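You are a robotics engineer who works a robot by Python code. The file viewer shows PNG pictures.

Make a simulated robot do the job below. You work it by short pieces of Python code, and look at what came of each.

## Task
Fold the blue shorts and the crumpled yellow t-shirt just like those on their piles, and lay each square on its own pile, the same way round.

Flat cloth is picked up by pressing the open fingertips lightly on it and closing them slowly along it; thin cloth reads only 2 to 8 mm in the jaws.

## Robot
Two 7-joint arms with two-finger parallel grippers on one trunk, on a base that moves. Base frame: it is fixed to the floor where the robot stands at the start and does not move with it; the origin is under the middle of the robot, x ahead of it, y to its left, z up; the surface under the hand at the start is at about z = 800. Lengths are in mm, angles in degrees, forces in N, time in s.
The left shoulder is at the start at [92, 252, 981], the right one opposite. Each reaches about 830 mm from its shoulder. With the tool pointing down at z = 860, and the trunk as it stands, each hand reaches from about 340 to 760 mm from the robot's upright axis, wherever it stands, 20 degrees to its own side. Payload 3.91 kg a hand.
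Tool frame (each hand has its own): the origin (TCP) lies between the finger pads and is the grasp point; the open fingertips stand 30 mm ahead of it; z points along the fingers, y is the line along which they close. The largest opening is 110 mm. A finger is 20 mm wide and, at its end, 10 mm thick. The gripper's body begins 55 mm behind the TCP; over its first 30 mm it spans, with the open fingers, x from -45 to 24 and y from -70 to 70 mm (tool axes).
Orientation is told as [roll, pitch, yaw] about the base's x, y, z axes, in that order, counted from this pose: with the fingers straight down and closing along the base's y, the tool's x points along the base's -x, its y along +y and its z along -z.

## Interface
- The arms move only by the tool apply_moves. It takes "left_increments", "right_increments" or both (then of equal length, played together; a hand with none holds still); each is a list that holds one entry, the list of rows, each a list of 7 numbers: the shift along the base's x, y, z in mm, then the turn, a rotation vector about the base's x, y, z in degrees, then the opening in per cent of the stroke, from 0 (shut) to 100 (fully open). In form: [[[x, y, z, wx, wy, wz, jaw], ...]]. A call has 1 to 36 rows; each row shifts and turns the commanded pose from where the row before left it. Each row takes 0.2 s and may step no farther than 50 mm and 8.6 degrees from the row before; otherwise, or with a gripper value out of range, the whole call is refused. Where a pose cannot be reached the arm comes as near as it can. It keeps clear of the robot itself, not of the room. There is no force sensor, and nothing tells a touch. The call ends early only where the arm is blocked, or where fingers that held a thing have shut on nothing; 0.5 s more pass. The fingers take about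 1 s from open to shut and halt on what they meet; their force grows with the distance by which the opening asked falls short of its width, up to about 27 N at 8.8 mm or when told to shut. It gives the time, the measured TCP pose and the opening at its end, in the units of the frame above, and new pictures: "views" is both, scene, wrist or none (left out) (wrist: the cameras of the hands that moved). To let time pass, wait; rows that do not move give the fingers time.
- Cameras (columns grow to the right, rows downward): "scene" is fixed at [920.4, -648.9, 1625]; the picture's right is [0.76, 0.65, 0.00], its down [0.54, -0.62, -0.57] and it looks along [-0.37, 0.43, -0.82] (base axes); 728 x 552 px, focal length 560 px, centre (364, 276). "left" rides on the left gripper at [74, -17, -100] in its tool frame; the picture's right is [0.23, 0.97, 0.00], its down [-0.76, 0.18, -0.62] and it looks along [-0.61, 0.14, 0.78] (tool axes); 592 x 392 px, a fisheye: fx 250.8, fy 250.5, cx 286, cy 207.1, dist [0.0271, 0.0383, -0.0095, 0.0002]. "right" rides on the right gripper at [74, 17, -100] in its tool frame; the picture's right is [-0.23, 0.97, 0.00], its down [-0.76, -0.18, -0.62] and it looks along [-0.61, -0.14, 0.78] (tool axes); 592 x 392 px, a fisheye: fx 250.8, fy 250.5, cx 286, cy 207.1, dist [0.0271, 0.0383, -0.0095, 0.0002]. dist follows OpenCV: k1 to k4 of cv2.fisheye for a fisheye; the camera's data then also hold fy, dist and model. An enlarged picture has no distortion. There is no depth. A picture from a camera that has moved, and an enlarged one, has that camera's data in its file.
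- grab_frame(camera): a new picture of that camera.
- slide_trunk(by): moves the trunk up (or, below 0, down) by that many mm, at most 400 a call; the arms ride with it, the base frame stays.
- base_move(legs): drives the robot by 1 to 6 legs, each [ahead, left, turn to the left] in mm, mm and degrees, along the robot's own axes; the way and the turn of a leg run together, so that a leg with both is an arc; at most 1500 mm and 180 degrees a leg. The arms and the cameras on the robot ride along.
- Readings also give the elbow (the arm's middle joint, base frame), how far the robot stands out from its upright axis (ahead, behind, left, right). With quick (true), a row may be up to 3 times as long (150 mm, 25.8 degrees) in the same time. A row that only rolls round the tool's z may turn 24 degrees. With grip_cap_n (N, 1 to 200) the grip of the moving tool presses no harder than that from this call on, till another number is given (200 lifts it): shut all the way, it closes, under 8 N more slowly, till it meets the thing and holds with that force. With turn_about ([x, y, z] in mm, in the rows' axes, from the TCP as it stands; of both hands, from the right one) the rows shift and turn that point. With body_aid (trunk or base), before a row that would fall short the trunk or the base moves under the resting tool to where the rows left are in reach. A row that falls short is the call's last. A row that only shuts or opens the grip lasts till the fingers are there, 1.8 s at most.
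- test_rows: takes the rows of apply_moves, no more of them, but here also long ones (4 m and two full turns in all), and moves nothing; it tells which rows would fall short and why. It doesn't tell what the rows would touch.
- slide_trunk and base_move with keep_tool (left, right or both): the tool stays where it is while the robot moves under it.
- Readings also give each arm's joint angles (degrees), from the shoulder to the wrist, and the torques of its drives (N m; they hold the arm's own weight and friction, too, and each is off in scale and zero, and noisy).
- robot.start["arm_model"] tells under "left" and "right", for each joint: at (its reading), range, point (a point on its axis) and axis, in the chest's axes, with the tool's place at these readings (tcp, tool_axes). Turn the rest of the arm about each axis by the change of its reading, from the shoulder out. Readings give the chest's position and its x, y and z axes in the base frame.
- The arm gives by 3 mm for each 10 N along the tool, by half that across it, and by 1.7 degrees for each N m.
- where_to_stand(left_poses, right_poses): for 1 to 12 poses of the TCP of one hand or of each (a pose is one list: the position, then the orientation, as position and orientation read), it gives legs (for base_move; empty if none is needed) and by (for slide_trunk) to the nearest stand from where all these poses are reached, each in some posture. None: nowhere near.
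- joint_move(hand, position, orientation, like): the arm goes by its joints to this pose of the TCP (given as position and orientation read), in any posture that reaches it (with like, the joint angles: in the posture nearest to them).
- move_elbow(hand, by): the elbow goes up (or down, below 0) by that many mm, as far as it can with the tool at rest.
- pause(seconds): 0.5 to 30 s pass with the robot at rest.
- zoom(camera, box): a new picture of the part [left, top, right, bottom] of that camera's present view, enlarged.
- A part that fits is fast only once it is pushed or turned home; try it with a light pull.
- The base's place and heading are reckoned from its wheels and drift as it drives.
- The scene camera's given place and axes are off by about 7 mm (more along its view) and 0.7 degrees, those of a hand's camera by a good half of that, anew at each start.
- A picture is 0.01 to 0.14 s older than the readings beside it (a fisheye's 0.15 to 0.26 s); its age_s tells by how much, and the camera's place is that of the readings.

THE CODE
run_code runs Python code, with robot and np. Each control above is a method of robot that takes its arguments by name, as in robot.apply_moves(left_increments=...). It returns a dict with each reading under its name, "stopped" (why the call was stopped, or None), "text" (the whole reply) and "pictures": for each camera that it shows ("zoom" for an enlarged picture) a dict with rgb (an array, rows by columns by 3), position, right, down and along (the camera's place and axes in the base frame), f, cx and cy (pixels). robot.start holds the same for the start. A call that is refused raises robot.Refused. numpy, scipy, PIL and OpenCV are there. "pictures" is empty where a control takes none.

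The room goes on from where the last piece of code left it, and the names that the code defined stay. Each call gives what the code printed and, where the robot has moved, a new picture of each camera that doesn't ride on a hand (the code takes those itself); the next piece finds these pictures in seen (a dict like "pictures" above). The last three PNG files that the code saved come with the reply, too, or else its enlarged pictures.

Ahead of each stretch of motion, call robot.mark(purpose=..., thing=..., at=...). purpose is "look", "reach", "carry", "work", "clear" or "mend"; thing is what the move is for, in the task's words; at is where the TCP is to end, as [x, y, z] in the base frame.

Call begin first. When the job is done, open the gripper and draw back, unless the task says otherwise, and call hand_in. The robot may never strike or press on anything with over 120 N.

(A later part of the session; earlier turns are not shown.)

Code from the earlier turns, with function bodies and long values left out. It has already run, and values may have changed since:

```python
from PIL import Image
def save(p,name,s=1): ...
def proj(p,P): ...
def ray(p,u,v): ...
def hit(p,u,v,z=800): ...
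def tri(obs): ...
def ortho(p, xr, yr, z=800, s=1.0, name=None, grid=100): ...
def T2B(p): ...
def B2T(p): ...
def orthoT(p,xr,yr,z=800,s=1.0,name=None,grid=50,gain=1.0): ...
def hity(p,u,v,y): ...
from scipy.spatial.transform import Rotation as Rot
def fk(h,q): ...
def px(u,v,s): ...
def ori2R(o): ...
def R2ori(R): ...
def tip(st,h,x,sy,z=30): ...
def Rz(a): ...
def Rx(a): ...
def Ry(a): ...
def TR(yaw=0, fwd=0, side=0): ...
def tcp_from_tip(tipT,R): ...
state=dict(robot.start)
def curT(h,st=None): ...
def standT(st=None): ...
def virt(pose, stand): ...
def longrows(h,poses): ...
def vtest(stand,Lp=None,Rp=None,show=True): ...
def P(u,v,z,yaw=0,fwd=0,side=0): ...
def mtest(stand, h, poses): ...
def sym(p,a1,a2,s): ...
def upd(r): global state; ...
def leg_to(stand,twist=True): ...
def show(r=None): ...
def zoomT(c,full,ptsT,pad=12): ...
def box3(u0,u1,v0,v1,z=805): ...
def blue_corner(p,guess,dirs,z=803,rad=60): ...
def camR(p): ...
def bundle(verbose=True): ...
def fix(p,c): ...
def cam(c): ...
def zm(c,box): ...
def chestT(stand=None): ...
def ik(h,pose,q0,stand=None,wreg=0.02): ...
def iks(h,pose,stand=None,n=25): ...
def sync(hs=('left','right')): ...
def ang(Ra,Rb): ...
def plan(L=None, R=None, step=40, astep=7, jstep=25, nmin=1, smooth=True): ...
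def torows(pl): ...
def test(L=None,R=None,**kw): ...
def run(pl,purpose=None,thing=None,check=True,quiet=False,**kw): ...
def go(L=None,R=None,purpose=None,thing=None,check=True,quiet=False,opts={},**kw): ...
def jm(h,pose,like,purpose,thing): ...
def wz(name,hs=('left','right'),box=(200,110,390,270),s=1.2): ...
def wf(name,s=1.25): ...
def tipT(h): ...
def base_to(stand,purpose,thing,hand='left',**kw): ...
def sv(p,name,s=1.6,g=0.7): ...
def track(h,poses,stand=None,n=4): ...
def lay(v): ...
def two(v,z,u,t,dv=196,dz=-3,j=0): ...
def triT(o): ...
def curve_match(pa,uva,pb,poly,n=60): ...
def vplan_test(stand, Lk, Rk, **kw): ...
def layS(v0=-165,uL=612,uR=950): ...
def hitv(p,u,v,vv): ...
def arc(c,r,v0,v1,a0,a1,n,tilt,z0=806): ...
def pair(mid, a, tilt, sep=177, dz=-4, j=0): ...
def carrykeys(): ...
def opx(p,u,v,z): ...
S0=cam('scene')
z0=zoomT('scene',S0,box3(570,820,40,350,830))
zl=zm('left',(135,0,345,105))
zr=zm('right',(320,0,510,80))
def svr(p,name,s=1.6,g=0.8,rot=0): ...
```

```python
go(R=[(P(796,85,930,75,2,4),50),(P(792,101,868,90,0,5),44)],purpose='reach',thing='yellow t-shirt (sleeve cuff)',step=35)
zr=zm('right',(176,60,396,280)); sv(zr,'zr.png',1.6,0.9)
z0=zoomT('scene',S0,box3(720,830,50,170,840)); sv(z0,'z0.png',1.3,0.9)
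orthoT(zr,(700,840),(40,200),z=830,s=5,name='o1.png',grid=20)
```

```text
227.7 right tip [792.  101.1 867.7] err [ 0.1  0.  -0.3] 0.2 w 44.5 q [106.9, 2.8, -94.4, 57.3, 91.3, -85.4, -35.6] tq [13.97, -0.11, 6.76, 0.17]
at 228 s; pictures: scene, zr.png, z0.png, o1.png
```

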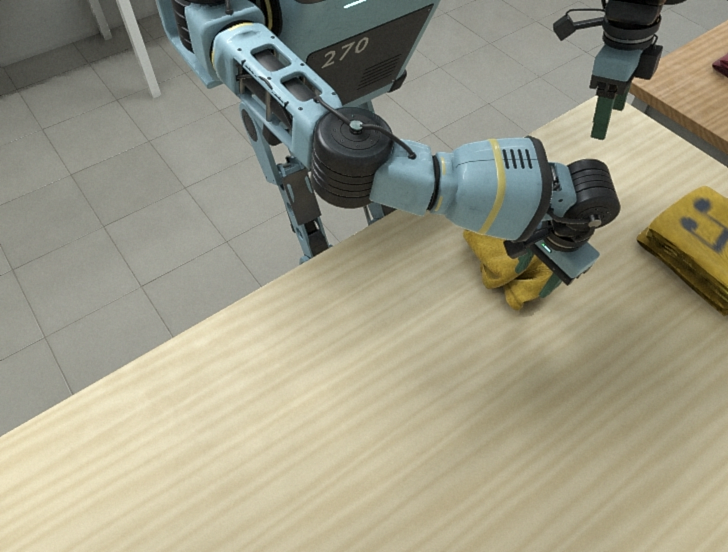

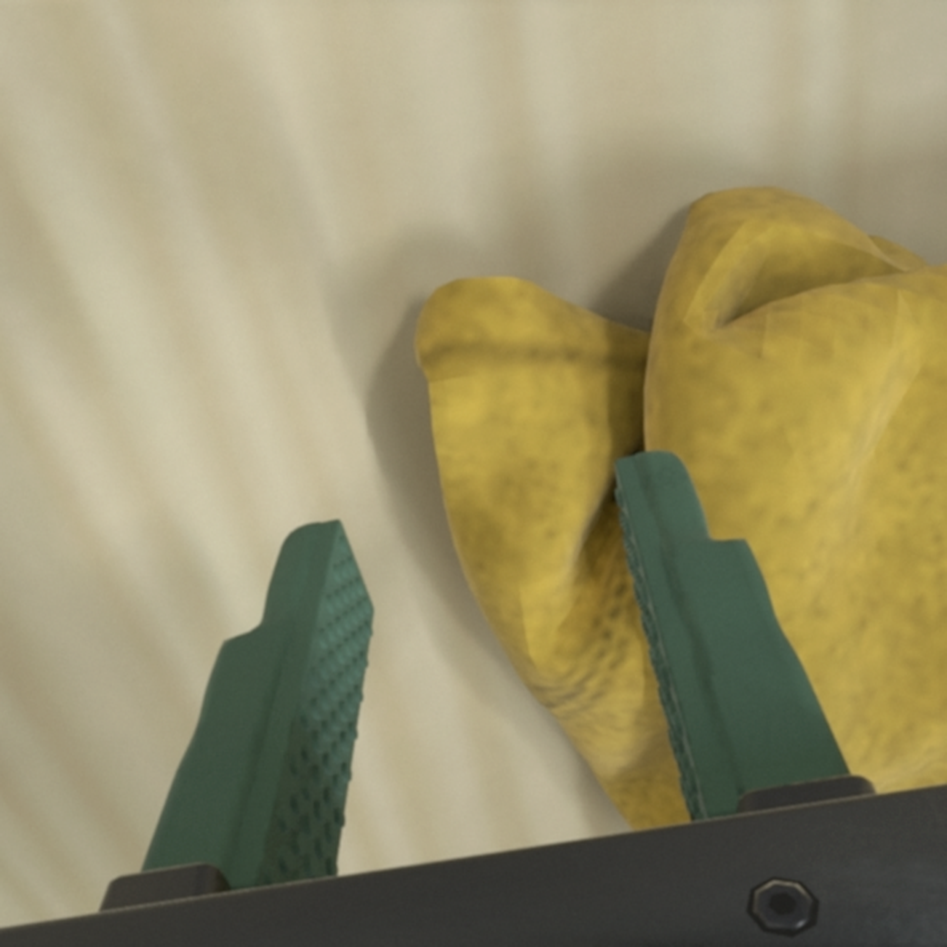

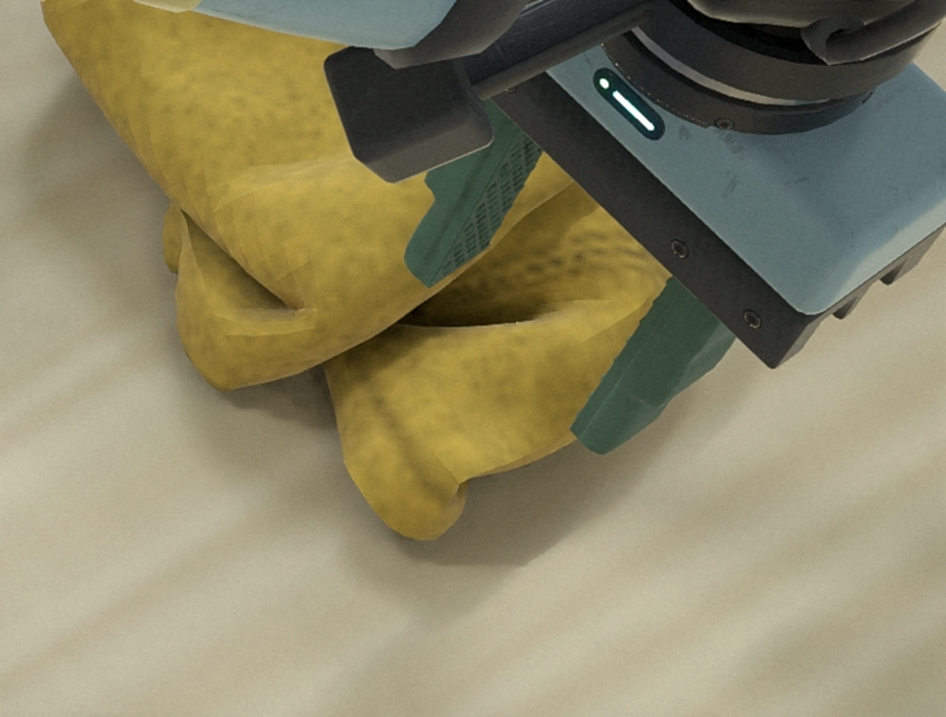

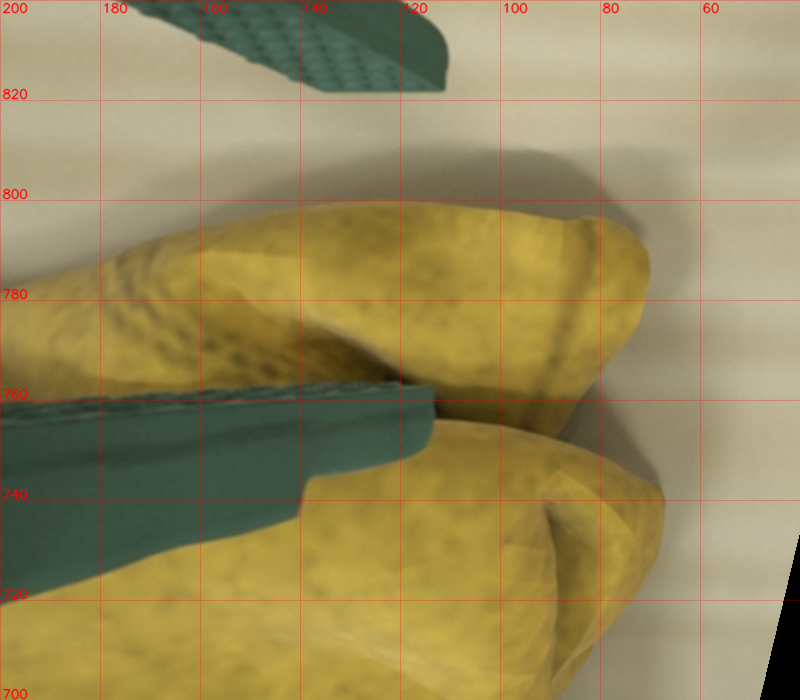

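```python
go(R=[(P(788,101,806,90,0,5),44)],purpose='reach',thing='yellow t-shirt (sleeve cuff)',step=22)
go(R=[(P(788,101,805,90,0,4),30),(P(788,101,805,90,0,2),16)],purpose='work',thing='yellow t-shirt (sleeve cuff)',jstep=7,smooth=False,quiet=True)
go(R=[(P(788,101,805,90,0,2),0)],smooth=False)
zr=zm('right',(176,60,396,280)); sv(zr,'zr.png',1.3,0.9)
test(R=[(P(770,60,900,90,8,0),0),(P(700,0,1150,90,32,0),0),(P(660,-40,1370,90,55,0),0)],L=[(P(690,290,1070,5,15,0),70),(P(630,300,1080,-25,35,0),70),(P(590,280,1080,-55,50,0),70)])
```

```text
228.6 right tip [788.2 101.2 805.3] err [ 0.3  0.1 -0.7] 0.3 w 44.5 q [100.9, 1.2, -95.6, 53.3, 87.5, -80.8, -37.4] tq [13.66, -0.8, 5.95, 0.51]
234.9 right tip [788.2 101.  804.9] err [ 0.3 -0.  -0.1] 0.2 w 6.5 q [101.2, 3.0, -96.4, 58.0, 84.9, -78.8, -34.0] tq [13.49, -1.06, 6.25, 0.1]
16 rows: left hand would fall short: row 10, 11, 12, 13, 14, 15, 16 (row 10: joint 4 at its end (1 is at the shoulder); short by 5.0 mm and 2.0 degrees; the last pose is in reach with the trunk moved by -150.0 mm; with body_aid the robot looks for a place from which the rows are in reach)
at 235 s; pictures: scene, zr.png
```

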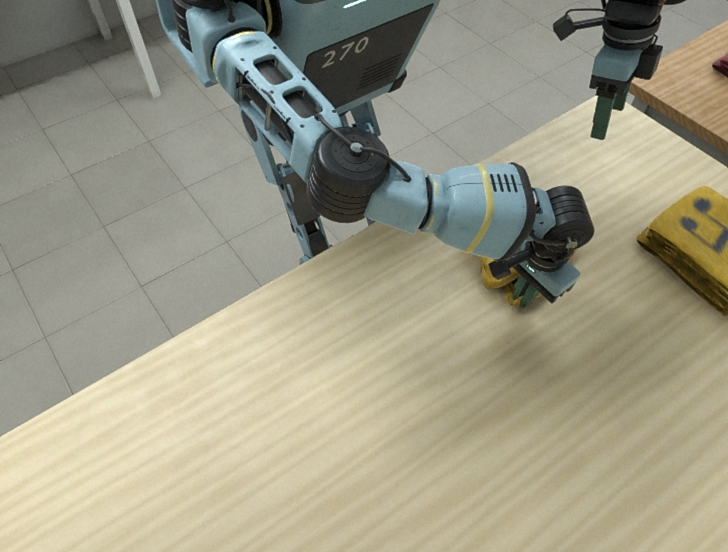

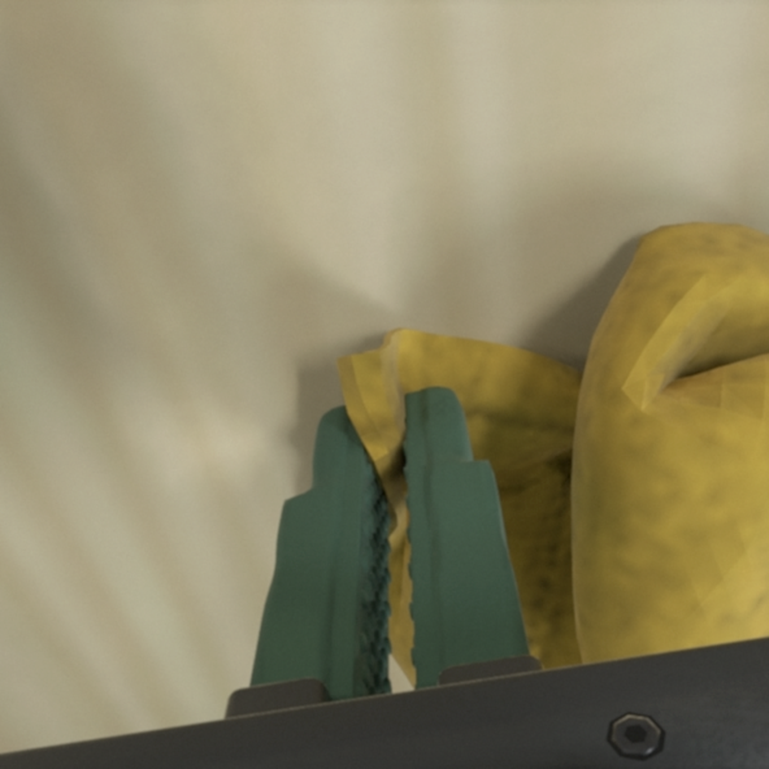

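```python
show()
Rk=[(P(775,60,900,90,8,0),0),(P(725,0,1150,90,32,0),0),(P(700,-40,1370,90,55,0),0)]
for Lk in ([(P(710,290,1060,5,15,0),70),(P(705,290,1040,-25,32,0),70),(P(700,270,1010,-55,48,0),70)],
           [(P(710,290,1060,5,15,0),70),(P(700,280,1030,-20,30,0),70),(P(680,250,1000,-50,45,0),70)]):
    test(R=Rk,L=Lk)
```

```text
t 234.9 stopped None stand [2.292e+02 1.062e+02 1.000e-01] chest [280.0, 49.9, 1176.9]
left tip [ 713.9  275.7 1061.3] ori [ -0.2 -10.   19.6] w 70.4 q [122.7, 38.1, -82.3, 108.8, -88.8, 100.3, -89.8]
right tip [788.2 101.  804.9] ori [ 2.2  0.  90. ] w 6.5 q [101.2, 3.0, -96.4, 58.0, 84.9, -78.8, -34.0]
16 rows: every row is in reach
16 rows: every row is in reach
at 235 s; pictures: scene
```

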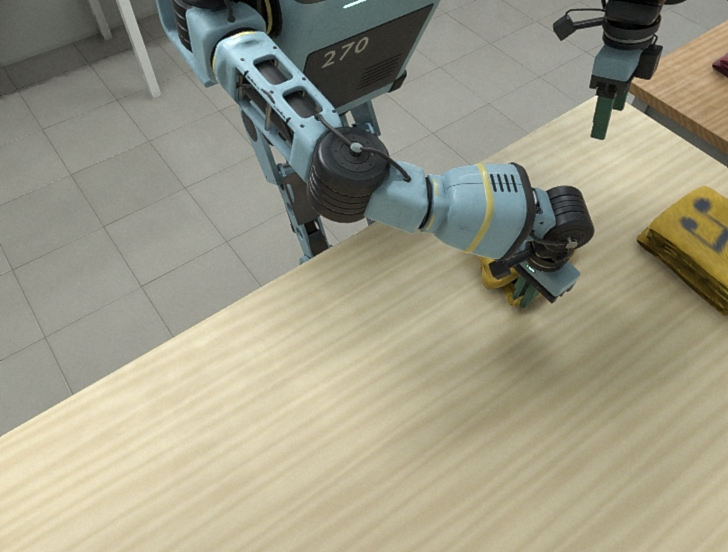

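```python
Rk=[(P(775,60,900,90,8,0),0),(P(725,0,1150,90,32,0),0),(P(700,-40,1370,90,55,0),0)]
Lk=[(P(710,290,1060,5,15,0),70),(P(705,290,1040,-25,32,0),70),(P(700,270,1010,-55,48,0),70)]
pl=plan(L=Lk,R=Rk,step=34)
pl={'right':pl['right'],'left':pl['left']}
run(pl,'work','yellow t-shirt (lift by the sleeve to let it unfold)')
S1=cam('scene'); sv(S1,'s1.png',1.6,0.8)
wf('w1.png')
```

```text
239.3 right tip [ 699.9  -40.7 1369.1] err [-0.  -0.7 -0.9] 0.2 w 4.4 q [131.1, 40.7, -56.1, 77.5, 132.9, -91.9, -29.7] tq [10.78, -1.89, 6.27, -0.66]
239.3 left tip [ 700.2  270.1 1009.9] err [ 0.1 -0.1 -0.1] 0.4 w 70.4 q [103.6, 68.2, -81.6, 129.7, -100.4, 44.4, -170.4] tq [11.75, 1.63, 8.7, 0.64]
at 242 s; pictures: scene, s1.png, w1.png
```

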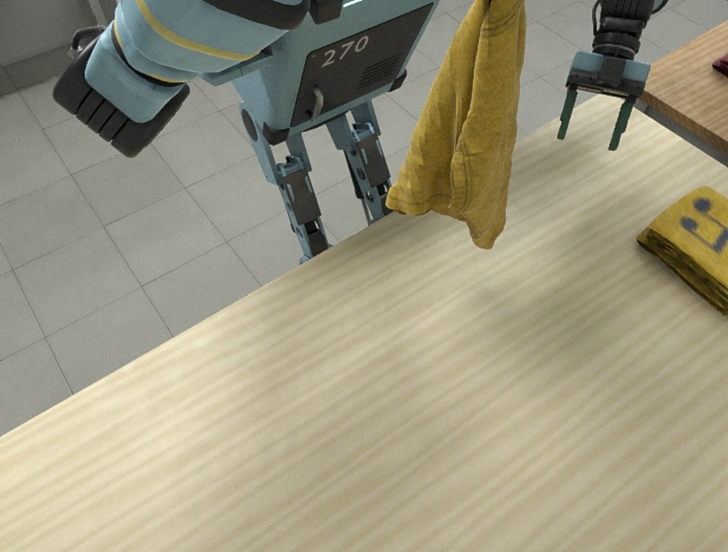

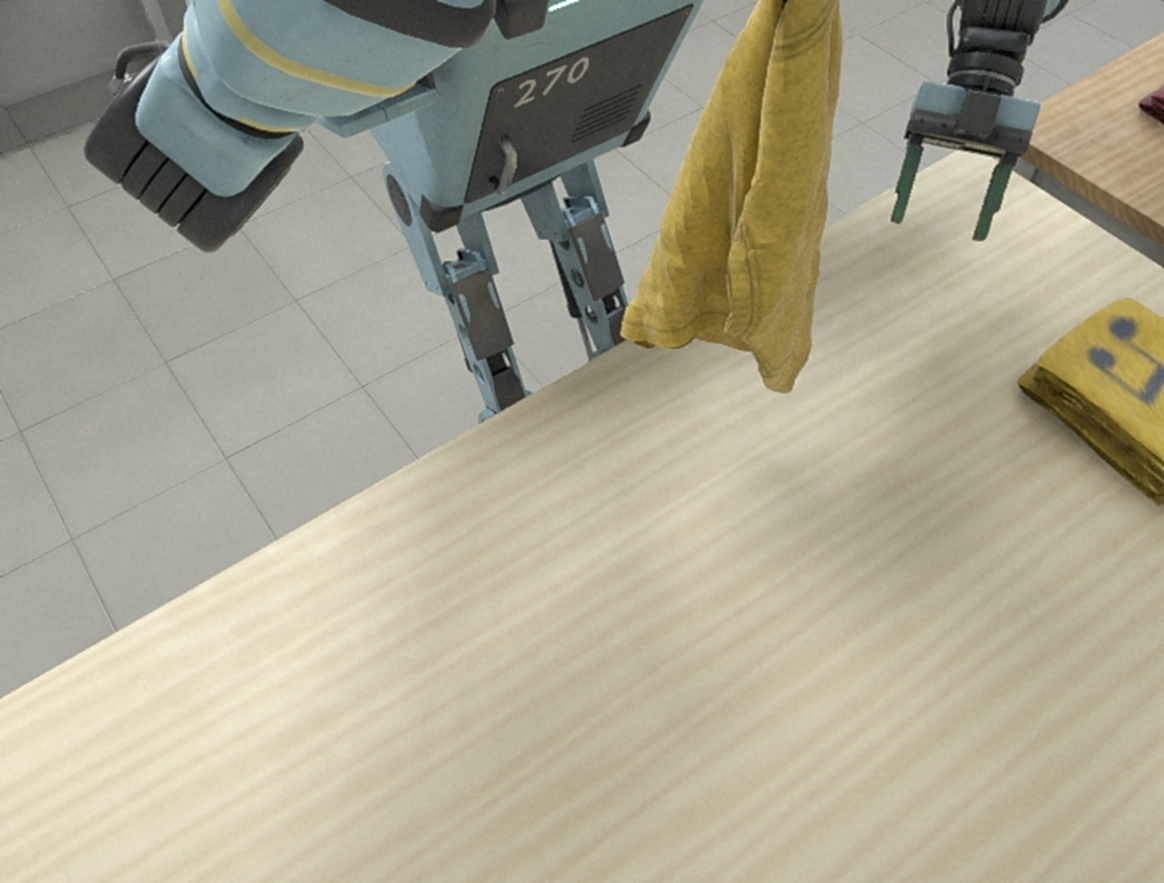

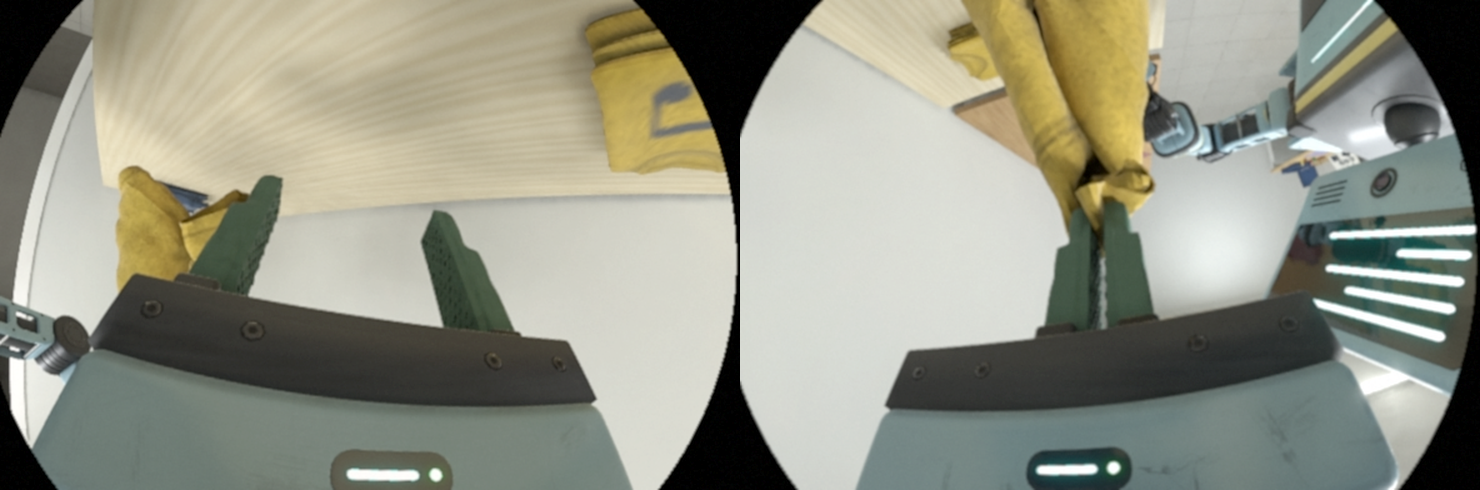

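```python
z1=zm('scene',(330,0,600,260)); sv(z1,'z1.png',1.8,0.9)
zl=zm('left',(80,110,230,260)); sv(zl,'zl.png',1.8,0.9)
zr=zm('right',(150,0,360,110)); sv(zr,'zr.png',1.8,0.9)
print(z1['rgb'].shape, state['time_s'])
```

```text
(552, 728, 3) 239.3
at 242 s; pictures: z1.png, zl.png, zr.png
```

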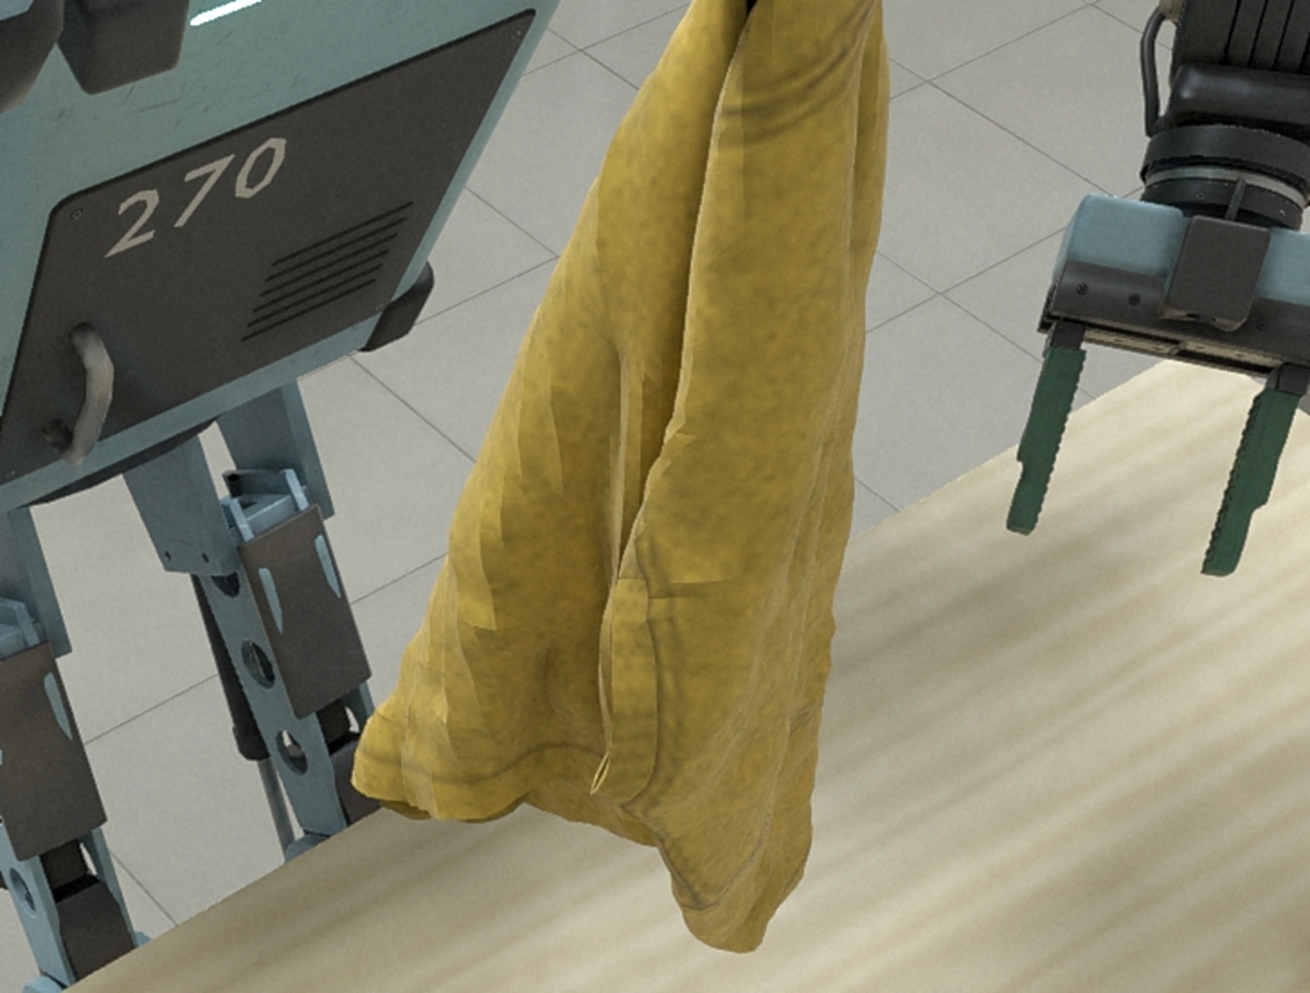

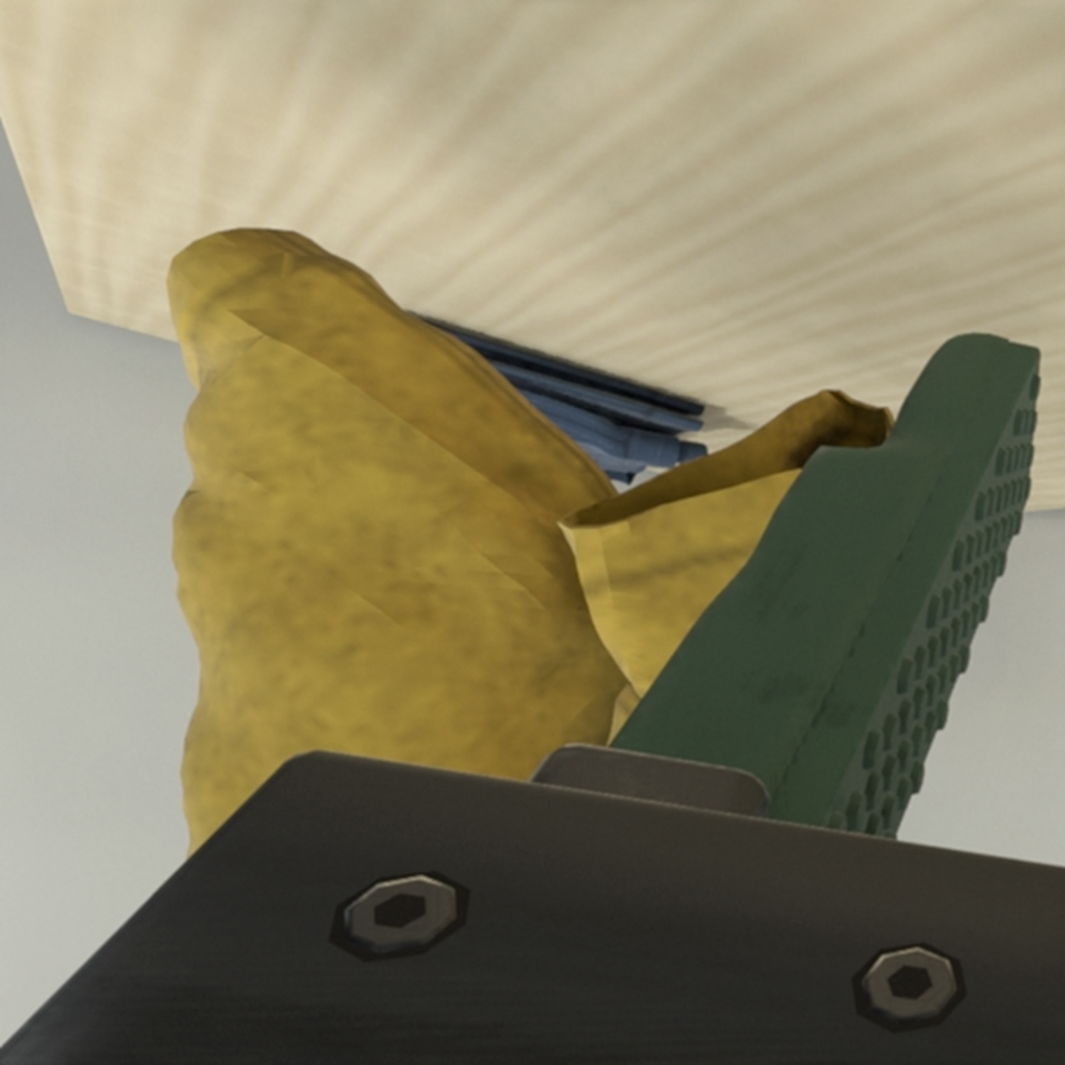

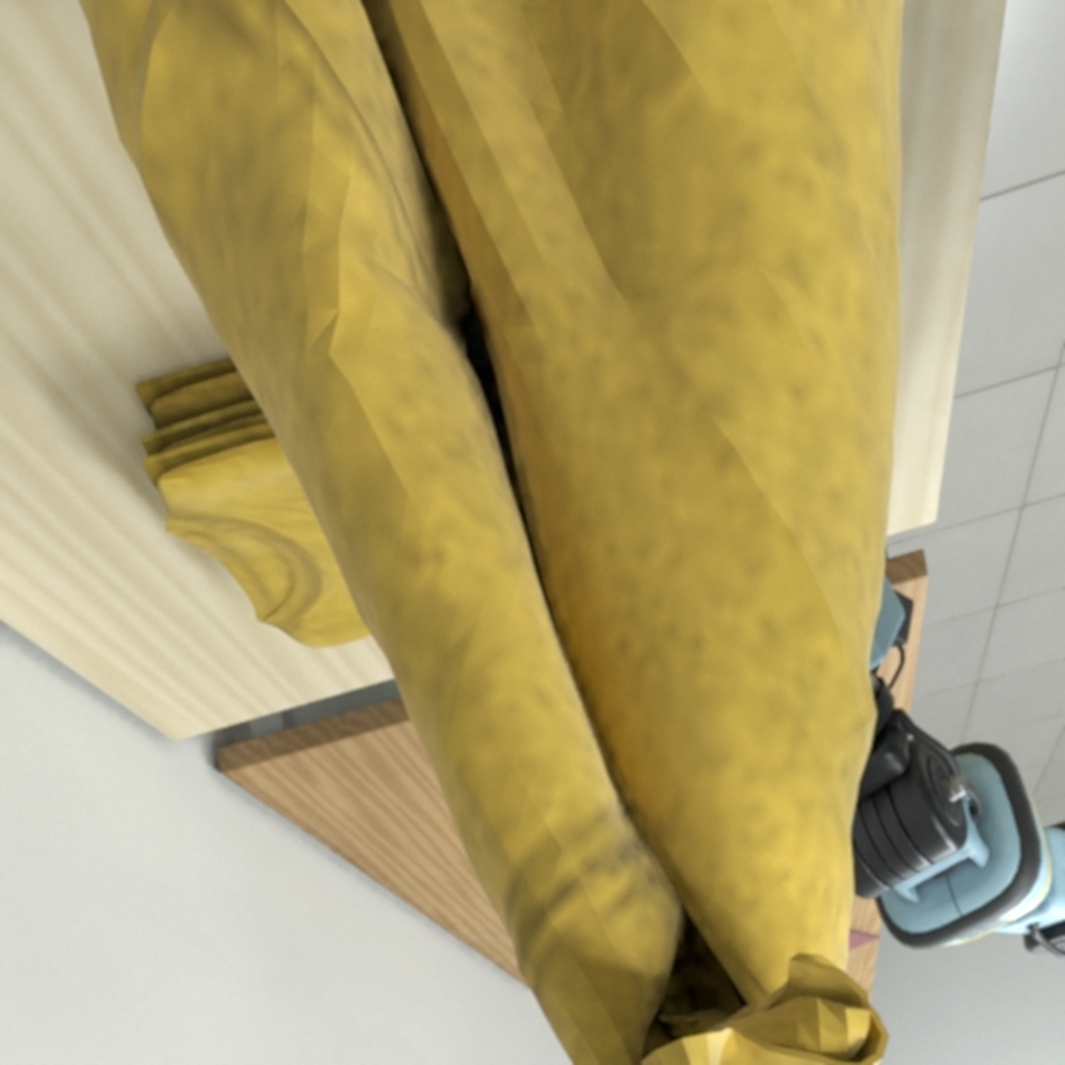

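```python
def rayT(p,x,y):
    # undistorted (zoom) or pinhole picture
    d=np.array(p['along'])+np.array(p['right'])*(x-p['cx'])/p['f']+np.array(p['down'])*(y-p['cy'])/p['f']
    o=B2T(np.array(p['position'],float)); d=B2T(np.array(p['position'],float)+d/np.linalg.norm(d))-o
    return o,d
def epi(pa,xy,pb,zs,sa=1,sb=1):
    o,d=rayT(pa,*px(*xy,sa)); out=[]
    for t in zs:
        X=o+d*t; uv=proj(pb,T2B(X[None]))[0]; out.append((t,X.round(0).tolist(),((uv+0.5)*sb).round(0).tolist()))
    return out
for nm,xy in dict(cuffnear=(562,522),cufffar=(832,392),cuff3=(890,412),hemc=(230,230),pit=(638,695)).items():
    print(nm)
    for o_ in epi(zl,xy,z1,[330,370,410,450,490,530],1.8,1.8): print('  ',o_)
im=Image.open('z1.png').convert('RGB'); from PIL import ImageDraw
dr=ImageDraw.Draw(im)
for (nm,xy),col in zip(dict(cuffnear=(562,522),cufffar=(832,392),cuff3=(890,412),hemc=(230,230),pit=(638,695)).items(),['red','blue','green','magenta','cyan']):
    pts=[tuple(o_[2]) for o_ in epi(zl,xy,z1,range(300,600,20),1.8,1.8)]
    dr.line(pts,fill=col,width=1)
    for t,pt in zip(range(300,600,20),pts): dr.text(pt,str(t),fill=col)
im.save('e1.png')
```

```text
cuffnear
   (330, [666.0, 52.0, 1015.0], [688.0, 714.0])
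   (370, [673.0, 13.0, 1012.0], [624.0, 776.0])
   (410, [681.0, -26.0, 1008.0], [558.0, 839.0])
   (450, [688.0, -65.0, 1005.0], [489.0, 905.0])
   (490, [695.0, -104.0, 1001.0], [419.0, 974.0])
   (530, [703.0, -143.0, 998.0], [345.0, 1044.0])
cufffar
   (330, [710.0, 71.0, 972.0], [780.0, 837.0])
   (370, [723.0, 34.0, 963.0], [730.0, 913.0])
   (410, [736.0, -3.0, 954.0], [680.0, 991.0])
   (450, [749.0, -39.0, 946.0], [627.0, 1072.0])
   (490, [762.0, -76.0, 937.0], [574.0, 1155.0])
   (530, [774.0, -113.0, 928.0], [519.0, 1240.0])
cuff3
   (330, [723.0, 76.0, 973.0], [811.0, 849.0])
   (370, [737.0, 39.0, 964.0], [766.0, 928.0])
   (410, [752.0, 3.0, 956.0], [719.0, 1009.0])
   (450, [766.0, -33.0, 947.0], [671.0, 1092.0])
   (490, [780.0, -70.0, 939.0], [621.0, 1178.0])
   (530, [795.0, -106.0, 930.0], [570.0, 1267.0])
hemc
   (330, [603.0, 53.0, 975.0], [569.0, 692.0])
   (370, [602.0, 13.0, 967.0], [495.0, 746.0])
   (410, [602.0, -26.0, 959.0], [419.0, 800.0])
   (450, [602.0, -65.0, 950.0], [343.0, 856.0])
   (490, [602.0, -104.0, 942.0], [265.0, 912.0])
   (530, [602.0, -143.0, 934.0], [186.0, 969.0])
pit
   (330, [687.0, 56.0, 1050.0], [750.0, 678.0])
   (370, [697.0, 17.0, 1051.0], [692.0, 737.0])
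   (410, [707.0, -21.0, 1052.0], [631.0, 799.0])
   (450, [717.0, -60.0, 1053.0], [567.0, 865.0])
   (490, [727.0, -99.0, 1054.0], [500.0, 934.0])
   (530, [737.0, -137.0, 1055.0], [429.0, 1006.0])
at 242 s; pictures: e1.png
```

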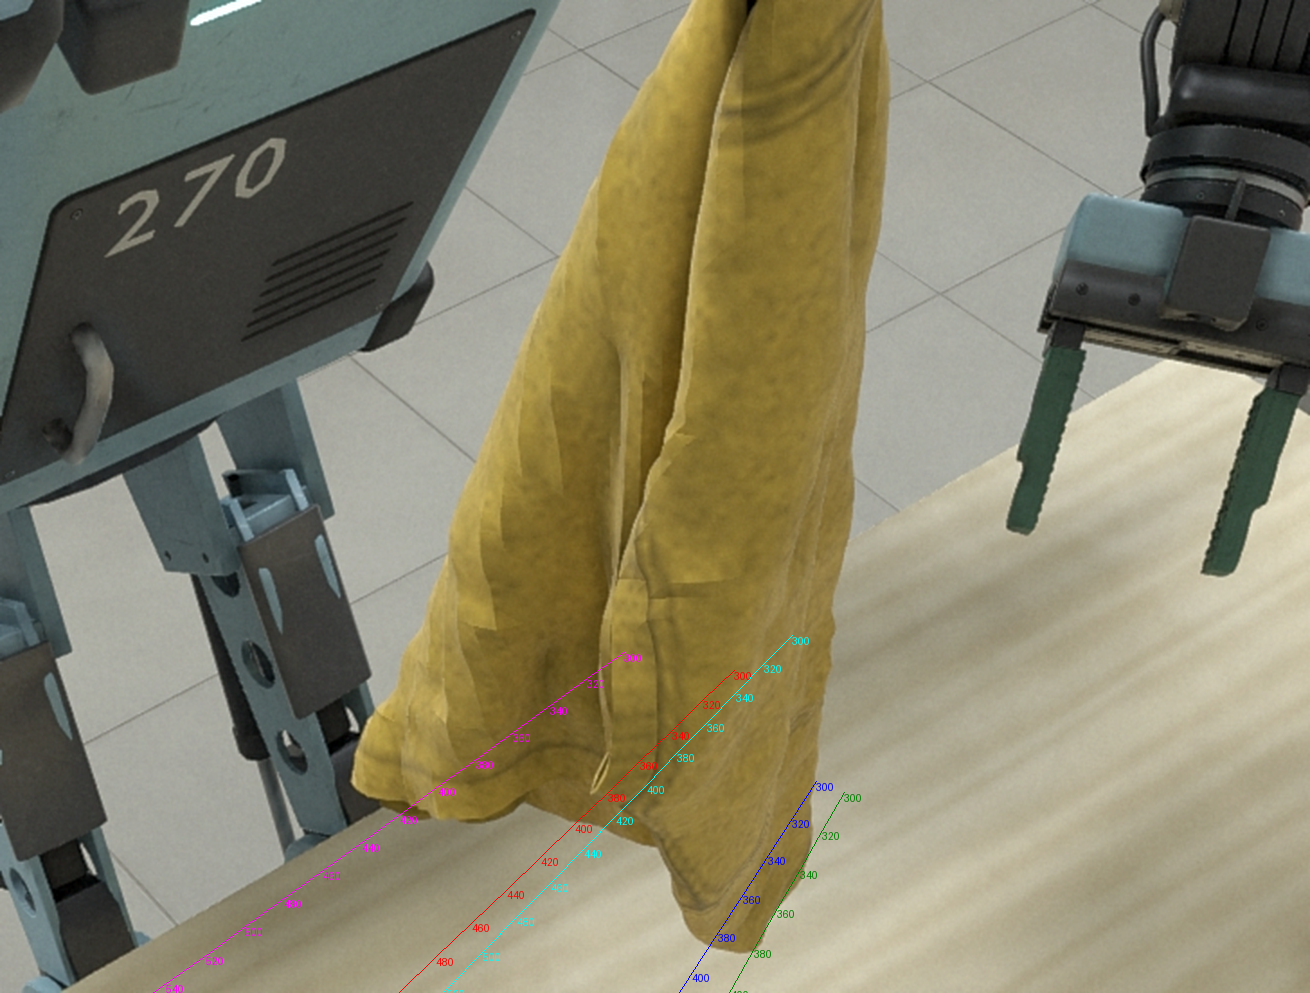

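```python
zr=zm('right',(110,0,360,8)); svr(zr,'zr.png',1.9,0.9,180)
z2=zm('scene',(425,120,525,255)); sv(z2,'z2.png',1.8,1.0)
z3=zm('scene',(440,0,540,6)); sv(z3,'z3.png',1.5,1.0)
for xy in [(790,90),(680,435),(640,530),(595,790),(700,910),(745,950),(355,780),(600,760)]:
    o,d=rayT(z1,*px(*xy,1.8)); print(xy,[ (o+d*(uu-o[0])/d[0]).round(0).tolist() for uu in (740,700,660,620)])
```

```text
(790, 90) [[740.0, -62.0, 1349.0], [700.0, -12.0, 1312.0], [660.0, 38.0, 1275.0], [620.0, 87.0, 1239.0]]
(680, 435) [[740.0, -75.0, 1259.0], [700.0, -27.0, 1210.0], [660.0, 21.0, 1160.0], [620.0, 69.0, 1111.0]]
(640, 530) [[740.0, -83.0, 1231.0], [700.0, -36.0, 1178.0], [660.0, 10.0, 1125.0], [620.0, 57.0, 1072.0]]
(595, 790) [[740.0, -80.0, 1125.0], [700.0, -33.0, 1058.0], [660.0, 14.0, 991.0], [620.0, 61.0, 924.0]]
(700, 910) [[740.0, -10.0, 1014.0], [700.0, 47.0, 932.0], [660.0, 104.0, 849.0], [620.0, 161.0, 767.0]]
(745, 950) [[740.0, 26.0, 963.0], [700.0, 88.0, 873.0], [660.0, 150.0, 784.0], [620.0, 211.0, 695.0]]
(355, 780) [[740.0, -178.0, 1193.0], [700.0, -144.0, 1135.0], [660.0, -110.0, 1077.0], [620.0, -76.0, 1019.0]]
(600, 760) [[740.0, -81.0, 1139.0], [700.0, -34.0, 1074.0], [660.0, 13.0, 1008.0], [620.0, 61.0, 943.0]]
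at 242 s; pictures: zr.png, z2.png, z3.png
```

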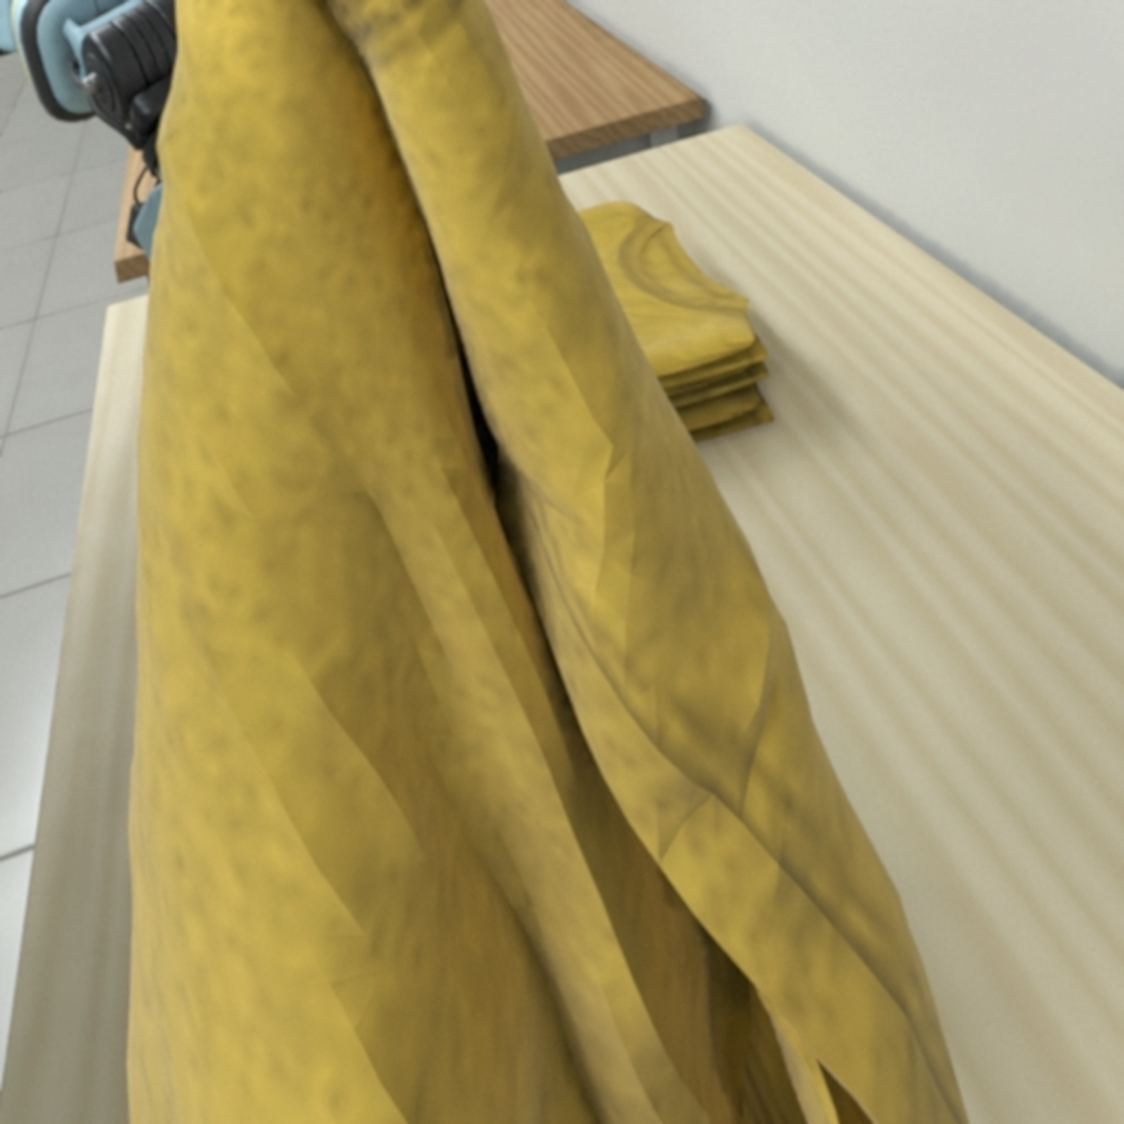

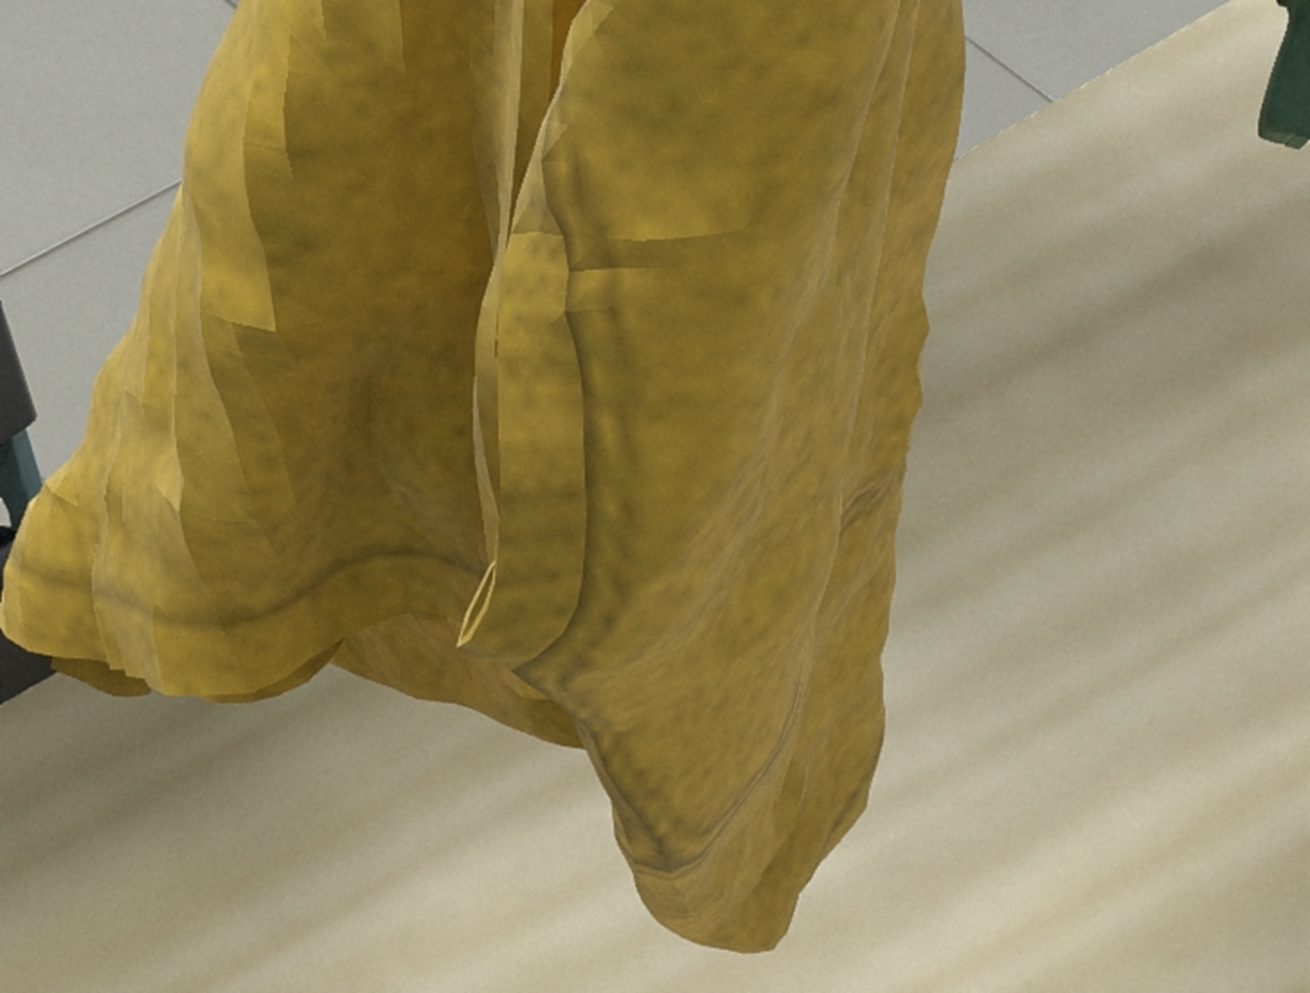

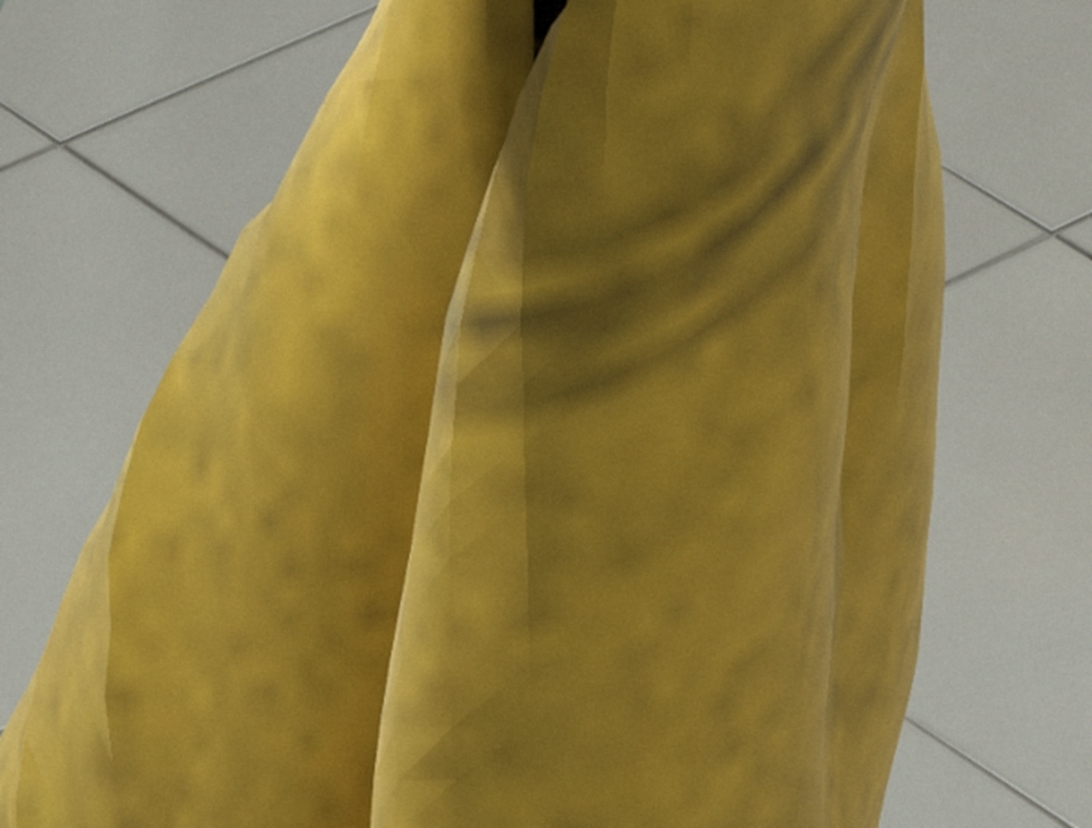

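```python
print([j['range'] for j in robot.start['arm_model']['left']['joints']] if 'joints' in robot.start['arm_model']['left'] else robot.start['arm_model']['left'])
def PD(u,v,z,az,el,roll=0):
    R=TR(az,90+el,0)@Rot.from_euler('z',roll,degrees=True).as_matrix(); return tcp_from_tip([u,v,z],R),R
print(ang(PD(0,0,0,-30,-10,-180)[1],P(0,0,0,150,-80,0)[1]))
Rk=[(P(740,-45,1370,55,52,0),0),(P(785,-45,1370,20,52,0),0),(P(820,-40,1370,-15,55,0),0)]
Lk=[(PD(690,215,1020,-48,-34,-60),60),(PD(680,140,1030,-38,-22,-120),50),(PD(680,60,1040,-25,-10,-180),44)]
test(L=Lk,R=Rk,astep=8)
```

```text
{'at': [158.96, 8.05, -79.73, 84.13, -58.85, 106.08, -96.43], 'range': [[-66.0, 170.0], [-23.0, 147.0], [-147.0, 147.0], [2.0, 144.0], [-164.0, 164.0], [-115.0, 115.0], [-172.0, 172.0]], 'point': [[20.0, 182.0, 0.0], [20.0, 252.0, 0.0], [55.5, 266.0, 92.3], [134.8, 269.4, 313.3], [137.9, 182.7, 368.4], [121.2, -16.8, 428.2], [154.4, -16.8, 384.3]], 'axis': [[0.0, -1.0, 0.0], [-0.9333, 0.0, 0.359], [-0.3555, -0.14, -0.9241], [0.9273, -0.1766, -0.33], [0.08, 0.9549, -0.2861], [0.7926, 0.1131, 0.5992], [-0.603, -0.0006, 0.7978]], 'slides': [False, False, False, False, False, False, False], 'tcp': [235.8, -16.7, 276.6], 'tool_axes': [[-0.7978, -0.001, -0.603], [-0.0012, 1.0, -0.0002], [0.603, 0.0006, -0.7978]]}
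7.111936473907615e-15
26 rows: left hand would fall short: row 19, 20, 21, 22, 23, 24, 25, 26 (row 19: joint 4, 5 at its end (1 is at the shoulder); short by 10.0 mm and 7.0 degrees; another posture of the arm reaches the last pose; with body_aid the robot looks for a place from which the rows are in reach)
at 242 s; pictures: scene
```

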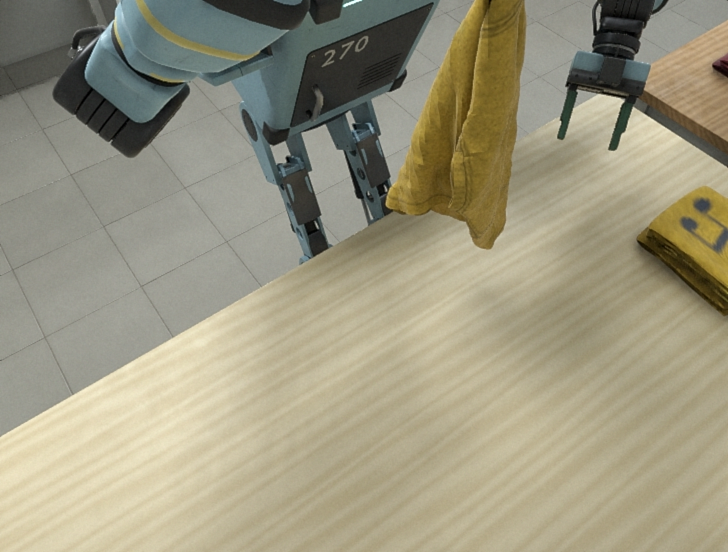

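```python
for az,el in [(-25,-10),(-25,-25),(-45,-10),(-45,-20),(-60,-15)]:
    print('az',az,'el',el)
    g=np.array([850,-20,1035.]); dv=Rz(az)@np.array([np.cos(np.radians(el)),0,np.sin(np.radians(el))])
    w=g-dv*150
    track('left',[PD(*w,az,el,-90),PD(*w,az,el,-180),PD(*g,az,el,-180)])
print('right')
track('right',[P(780,-45,1370,40,52,0),P(850,-40,1370,-10,55,0),P(850,-40,1370,-40,55,0),P(850,-40,1370,-60,55,0)])
```

```text
az -25 el -10
   left 53.6 [  23.  -23.  -23.  128. -164.   54. -120.] elbow [306. 220. 869.]
   left 53.6 [  23.  -23.  -23.  128. -164.   54.  -30.] elbow [306. 220. 869.]
   left 47.7 [  47.  -23.  -19.   93. -164.   40.  -24.] elbow [427. 221. 904.]
az -25 el -25
   left 0.0 [  90.   10.  -66.  123. -164.   94.  -30.] elbow [ 591.  392. 1049.]
   left 0.0 [  90.   10.  -66.  123. -164.   94.   60.] elbow [ 591.  392. 1049.]
   left 0.0 [  96.    5.  -77.   92. -164.   67.   64.] elbow [ 602.  361. 1075.]
az -45 el -10
   left 0.0 [  61.   25.  -47.  127. -160.   52.  -61.] elbow [489. 479. 937.]
   left 0.0 [  42.   -3.  -23.  127. -155.   66.  -10.] elbow [414. 331. 865.]
   left 0.0 [  55.  -14.  -26.   93. -159.   49.  -14.] elbow [471. 269. 912.]
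az -45 el -20
   left 0.0 [  80.   28.  -56.  125. -148.   62.  -51.] elbow [ 548.  494. 1019.]
   left 0.0 [  59.    7.  -31.  125. -152.   78.   10.] elbow [498. 382. 917.]
   left 0.0 [  66.   -5.  -37.   92. -158.   58.    4.] elbow [523. 314. 944.]
az -60 el -15
   left 0.0 [  85.   40.  -62.  114. -120.   32.  -77.] elbow [ 529.  553. 1054.]
   left 0.0 [  70.   30.  -42.  114. -119.   47.   -0.] elbow [513. 508. 981.]
   left 0.0 [  76.    9.  -50.   86. -125.   39.   -7.] elbow [559. 388. 986.]
right
   right 0.0 [142.  42. -70.  89. 100. -78.  16.] elbow [ 506. -347. 1308.]
   right 0.0 [151.  23. -86.  80.  71. -91.  63.] elbow [ 530. -249. 1365.]
   right 0.0 [ 153.    7.  -94.   60.   67. -107.   78.] elbow [ 540. -153. 1380.]
   right 0.0 [ 150.  -11. -100.   28.   63. -113.   77.] elbow [ 540.  -52. 1359.]
at 242 s; pictures: none, as the robot has not moved
```

```python
Rk=[(PD(730,-53,1373,80,-35,38),0),(PD(760,-67,1377,70,-35,77),0),(PD(790,-80,1380,60,-35,115),0)]
Lk=[(PD(692,205,1025,-56,-32,-60),62),(PD(686,140,1042,-57,-21,-120),54),(PD(678,70,1060,-58,-10,-180),46)]
test(L=Lk,R=Rk,astep=8)
test(L=Lk+[(PD(778,-100,1045,-58,0,-180),46)],R=Rk+Rk[-1:],astep=8.4)
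track('left',[k[0] for k in Lk]+[PD(778,-100,1045,-58,0,-180)]); track('right',[k[0] for k in Rk])
```

```text
24 rows: every row is in reach
28 rows: every row is in reach
   left 0.0 [  93.   61.  -73.  134. -117.   40.  -97.] elbow [ 458.  639. 1115.]
   left 0.0 [  74.   48.  -57.  135. -134.   44.  -33.] elbow [ 479.  592. 1031.]
   left 0.0 [  54.   25.  -42.  133. -144.   51.   13.] elbow [462. 482. 916.]
   left 0.0 [  63.   -2.  -51.   93. -153.   27.    5.] elbow [508. 327. 927.]
   right 0.0 [136.  43. -65.  77. 131. -86.  11.] elbow [ 513. -353. 1285.]
   right 0.0 [142.  45. -74.  76. 130. -80.  53.] elbow [ 500. -358. 1301.]
   right 0.0 [147.  45. -82.  75. 127. -74.  96.] elbow [ 489. -359. 1317.]
at 242 s; pictures: scene
```

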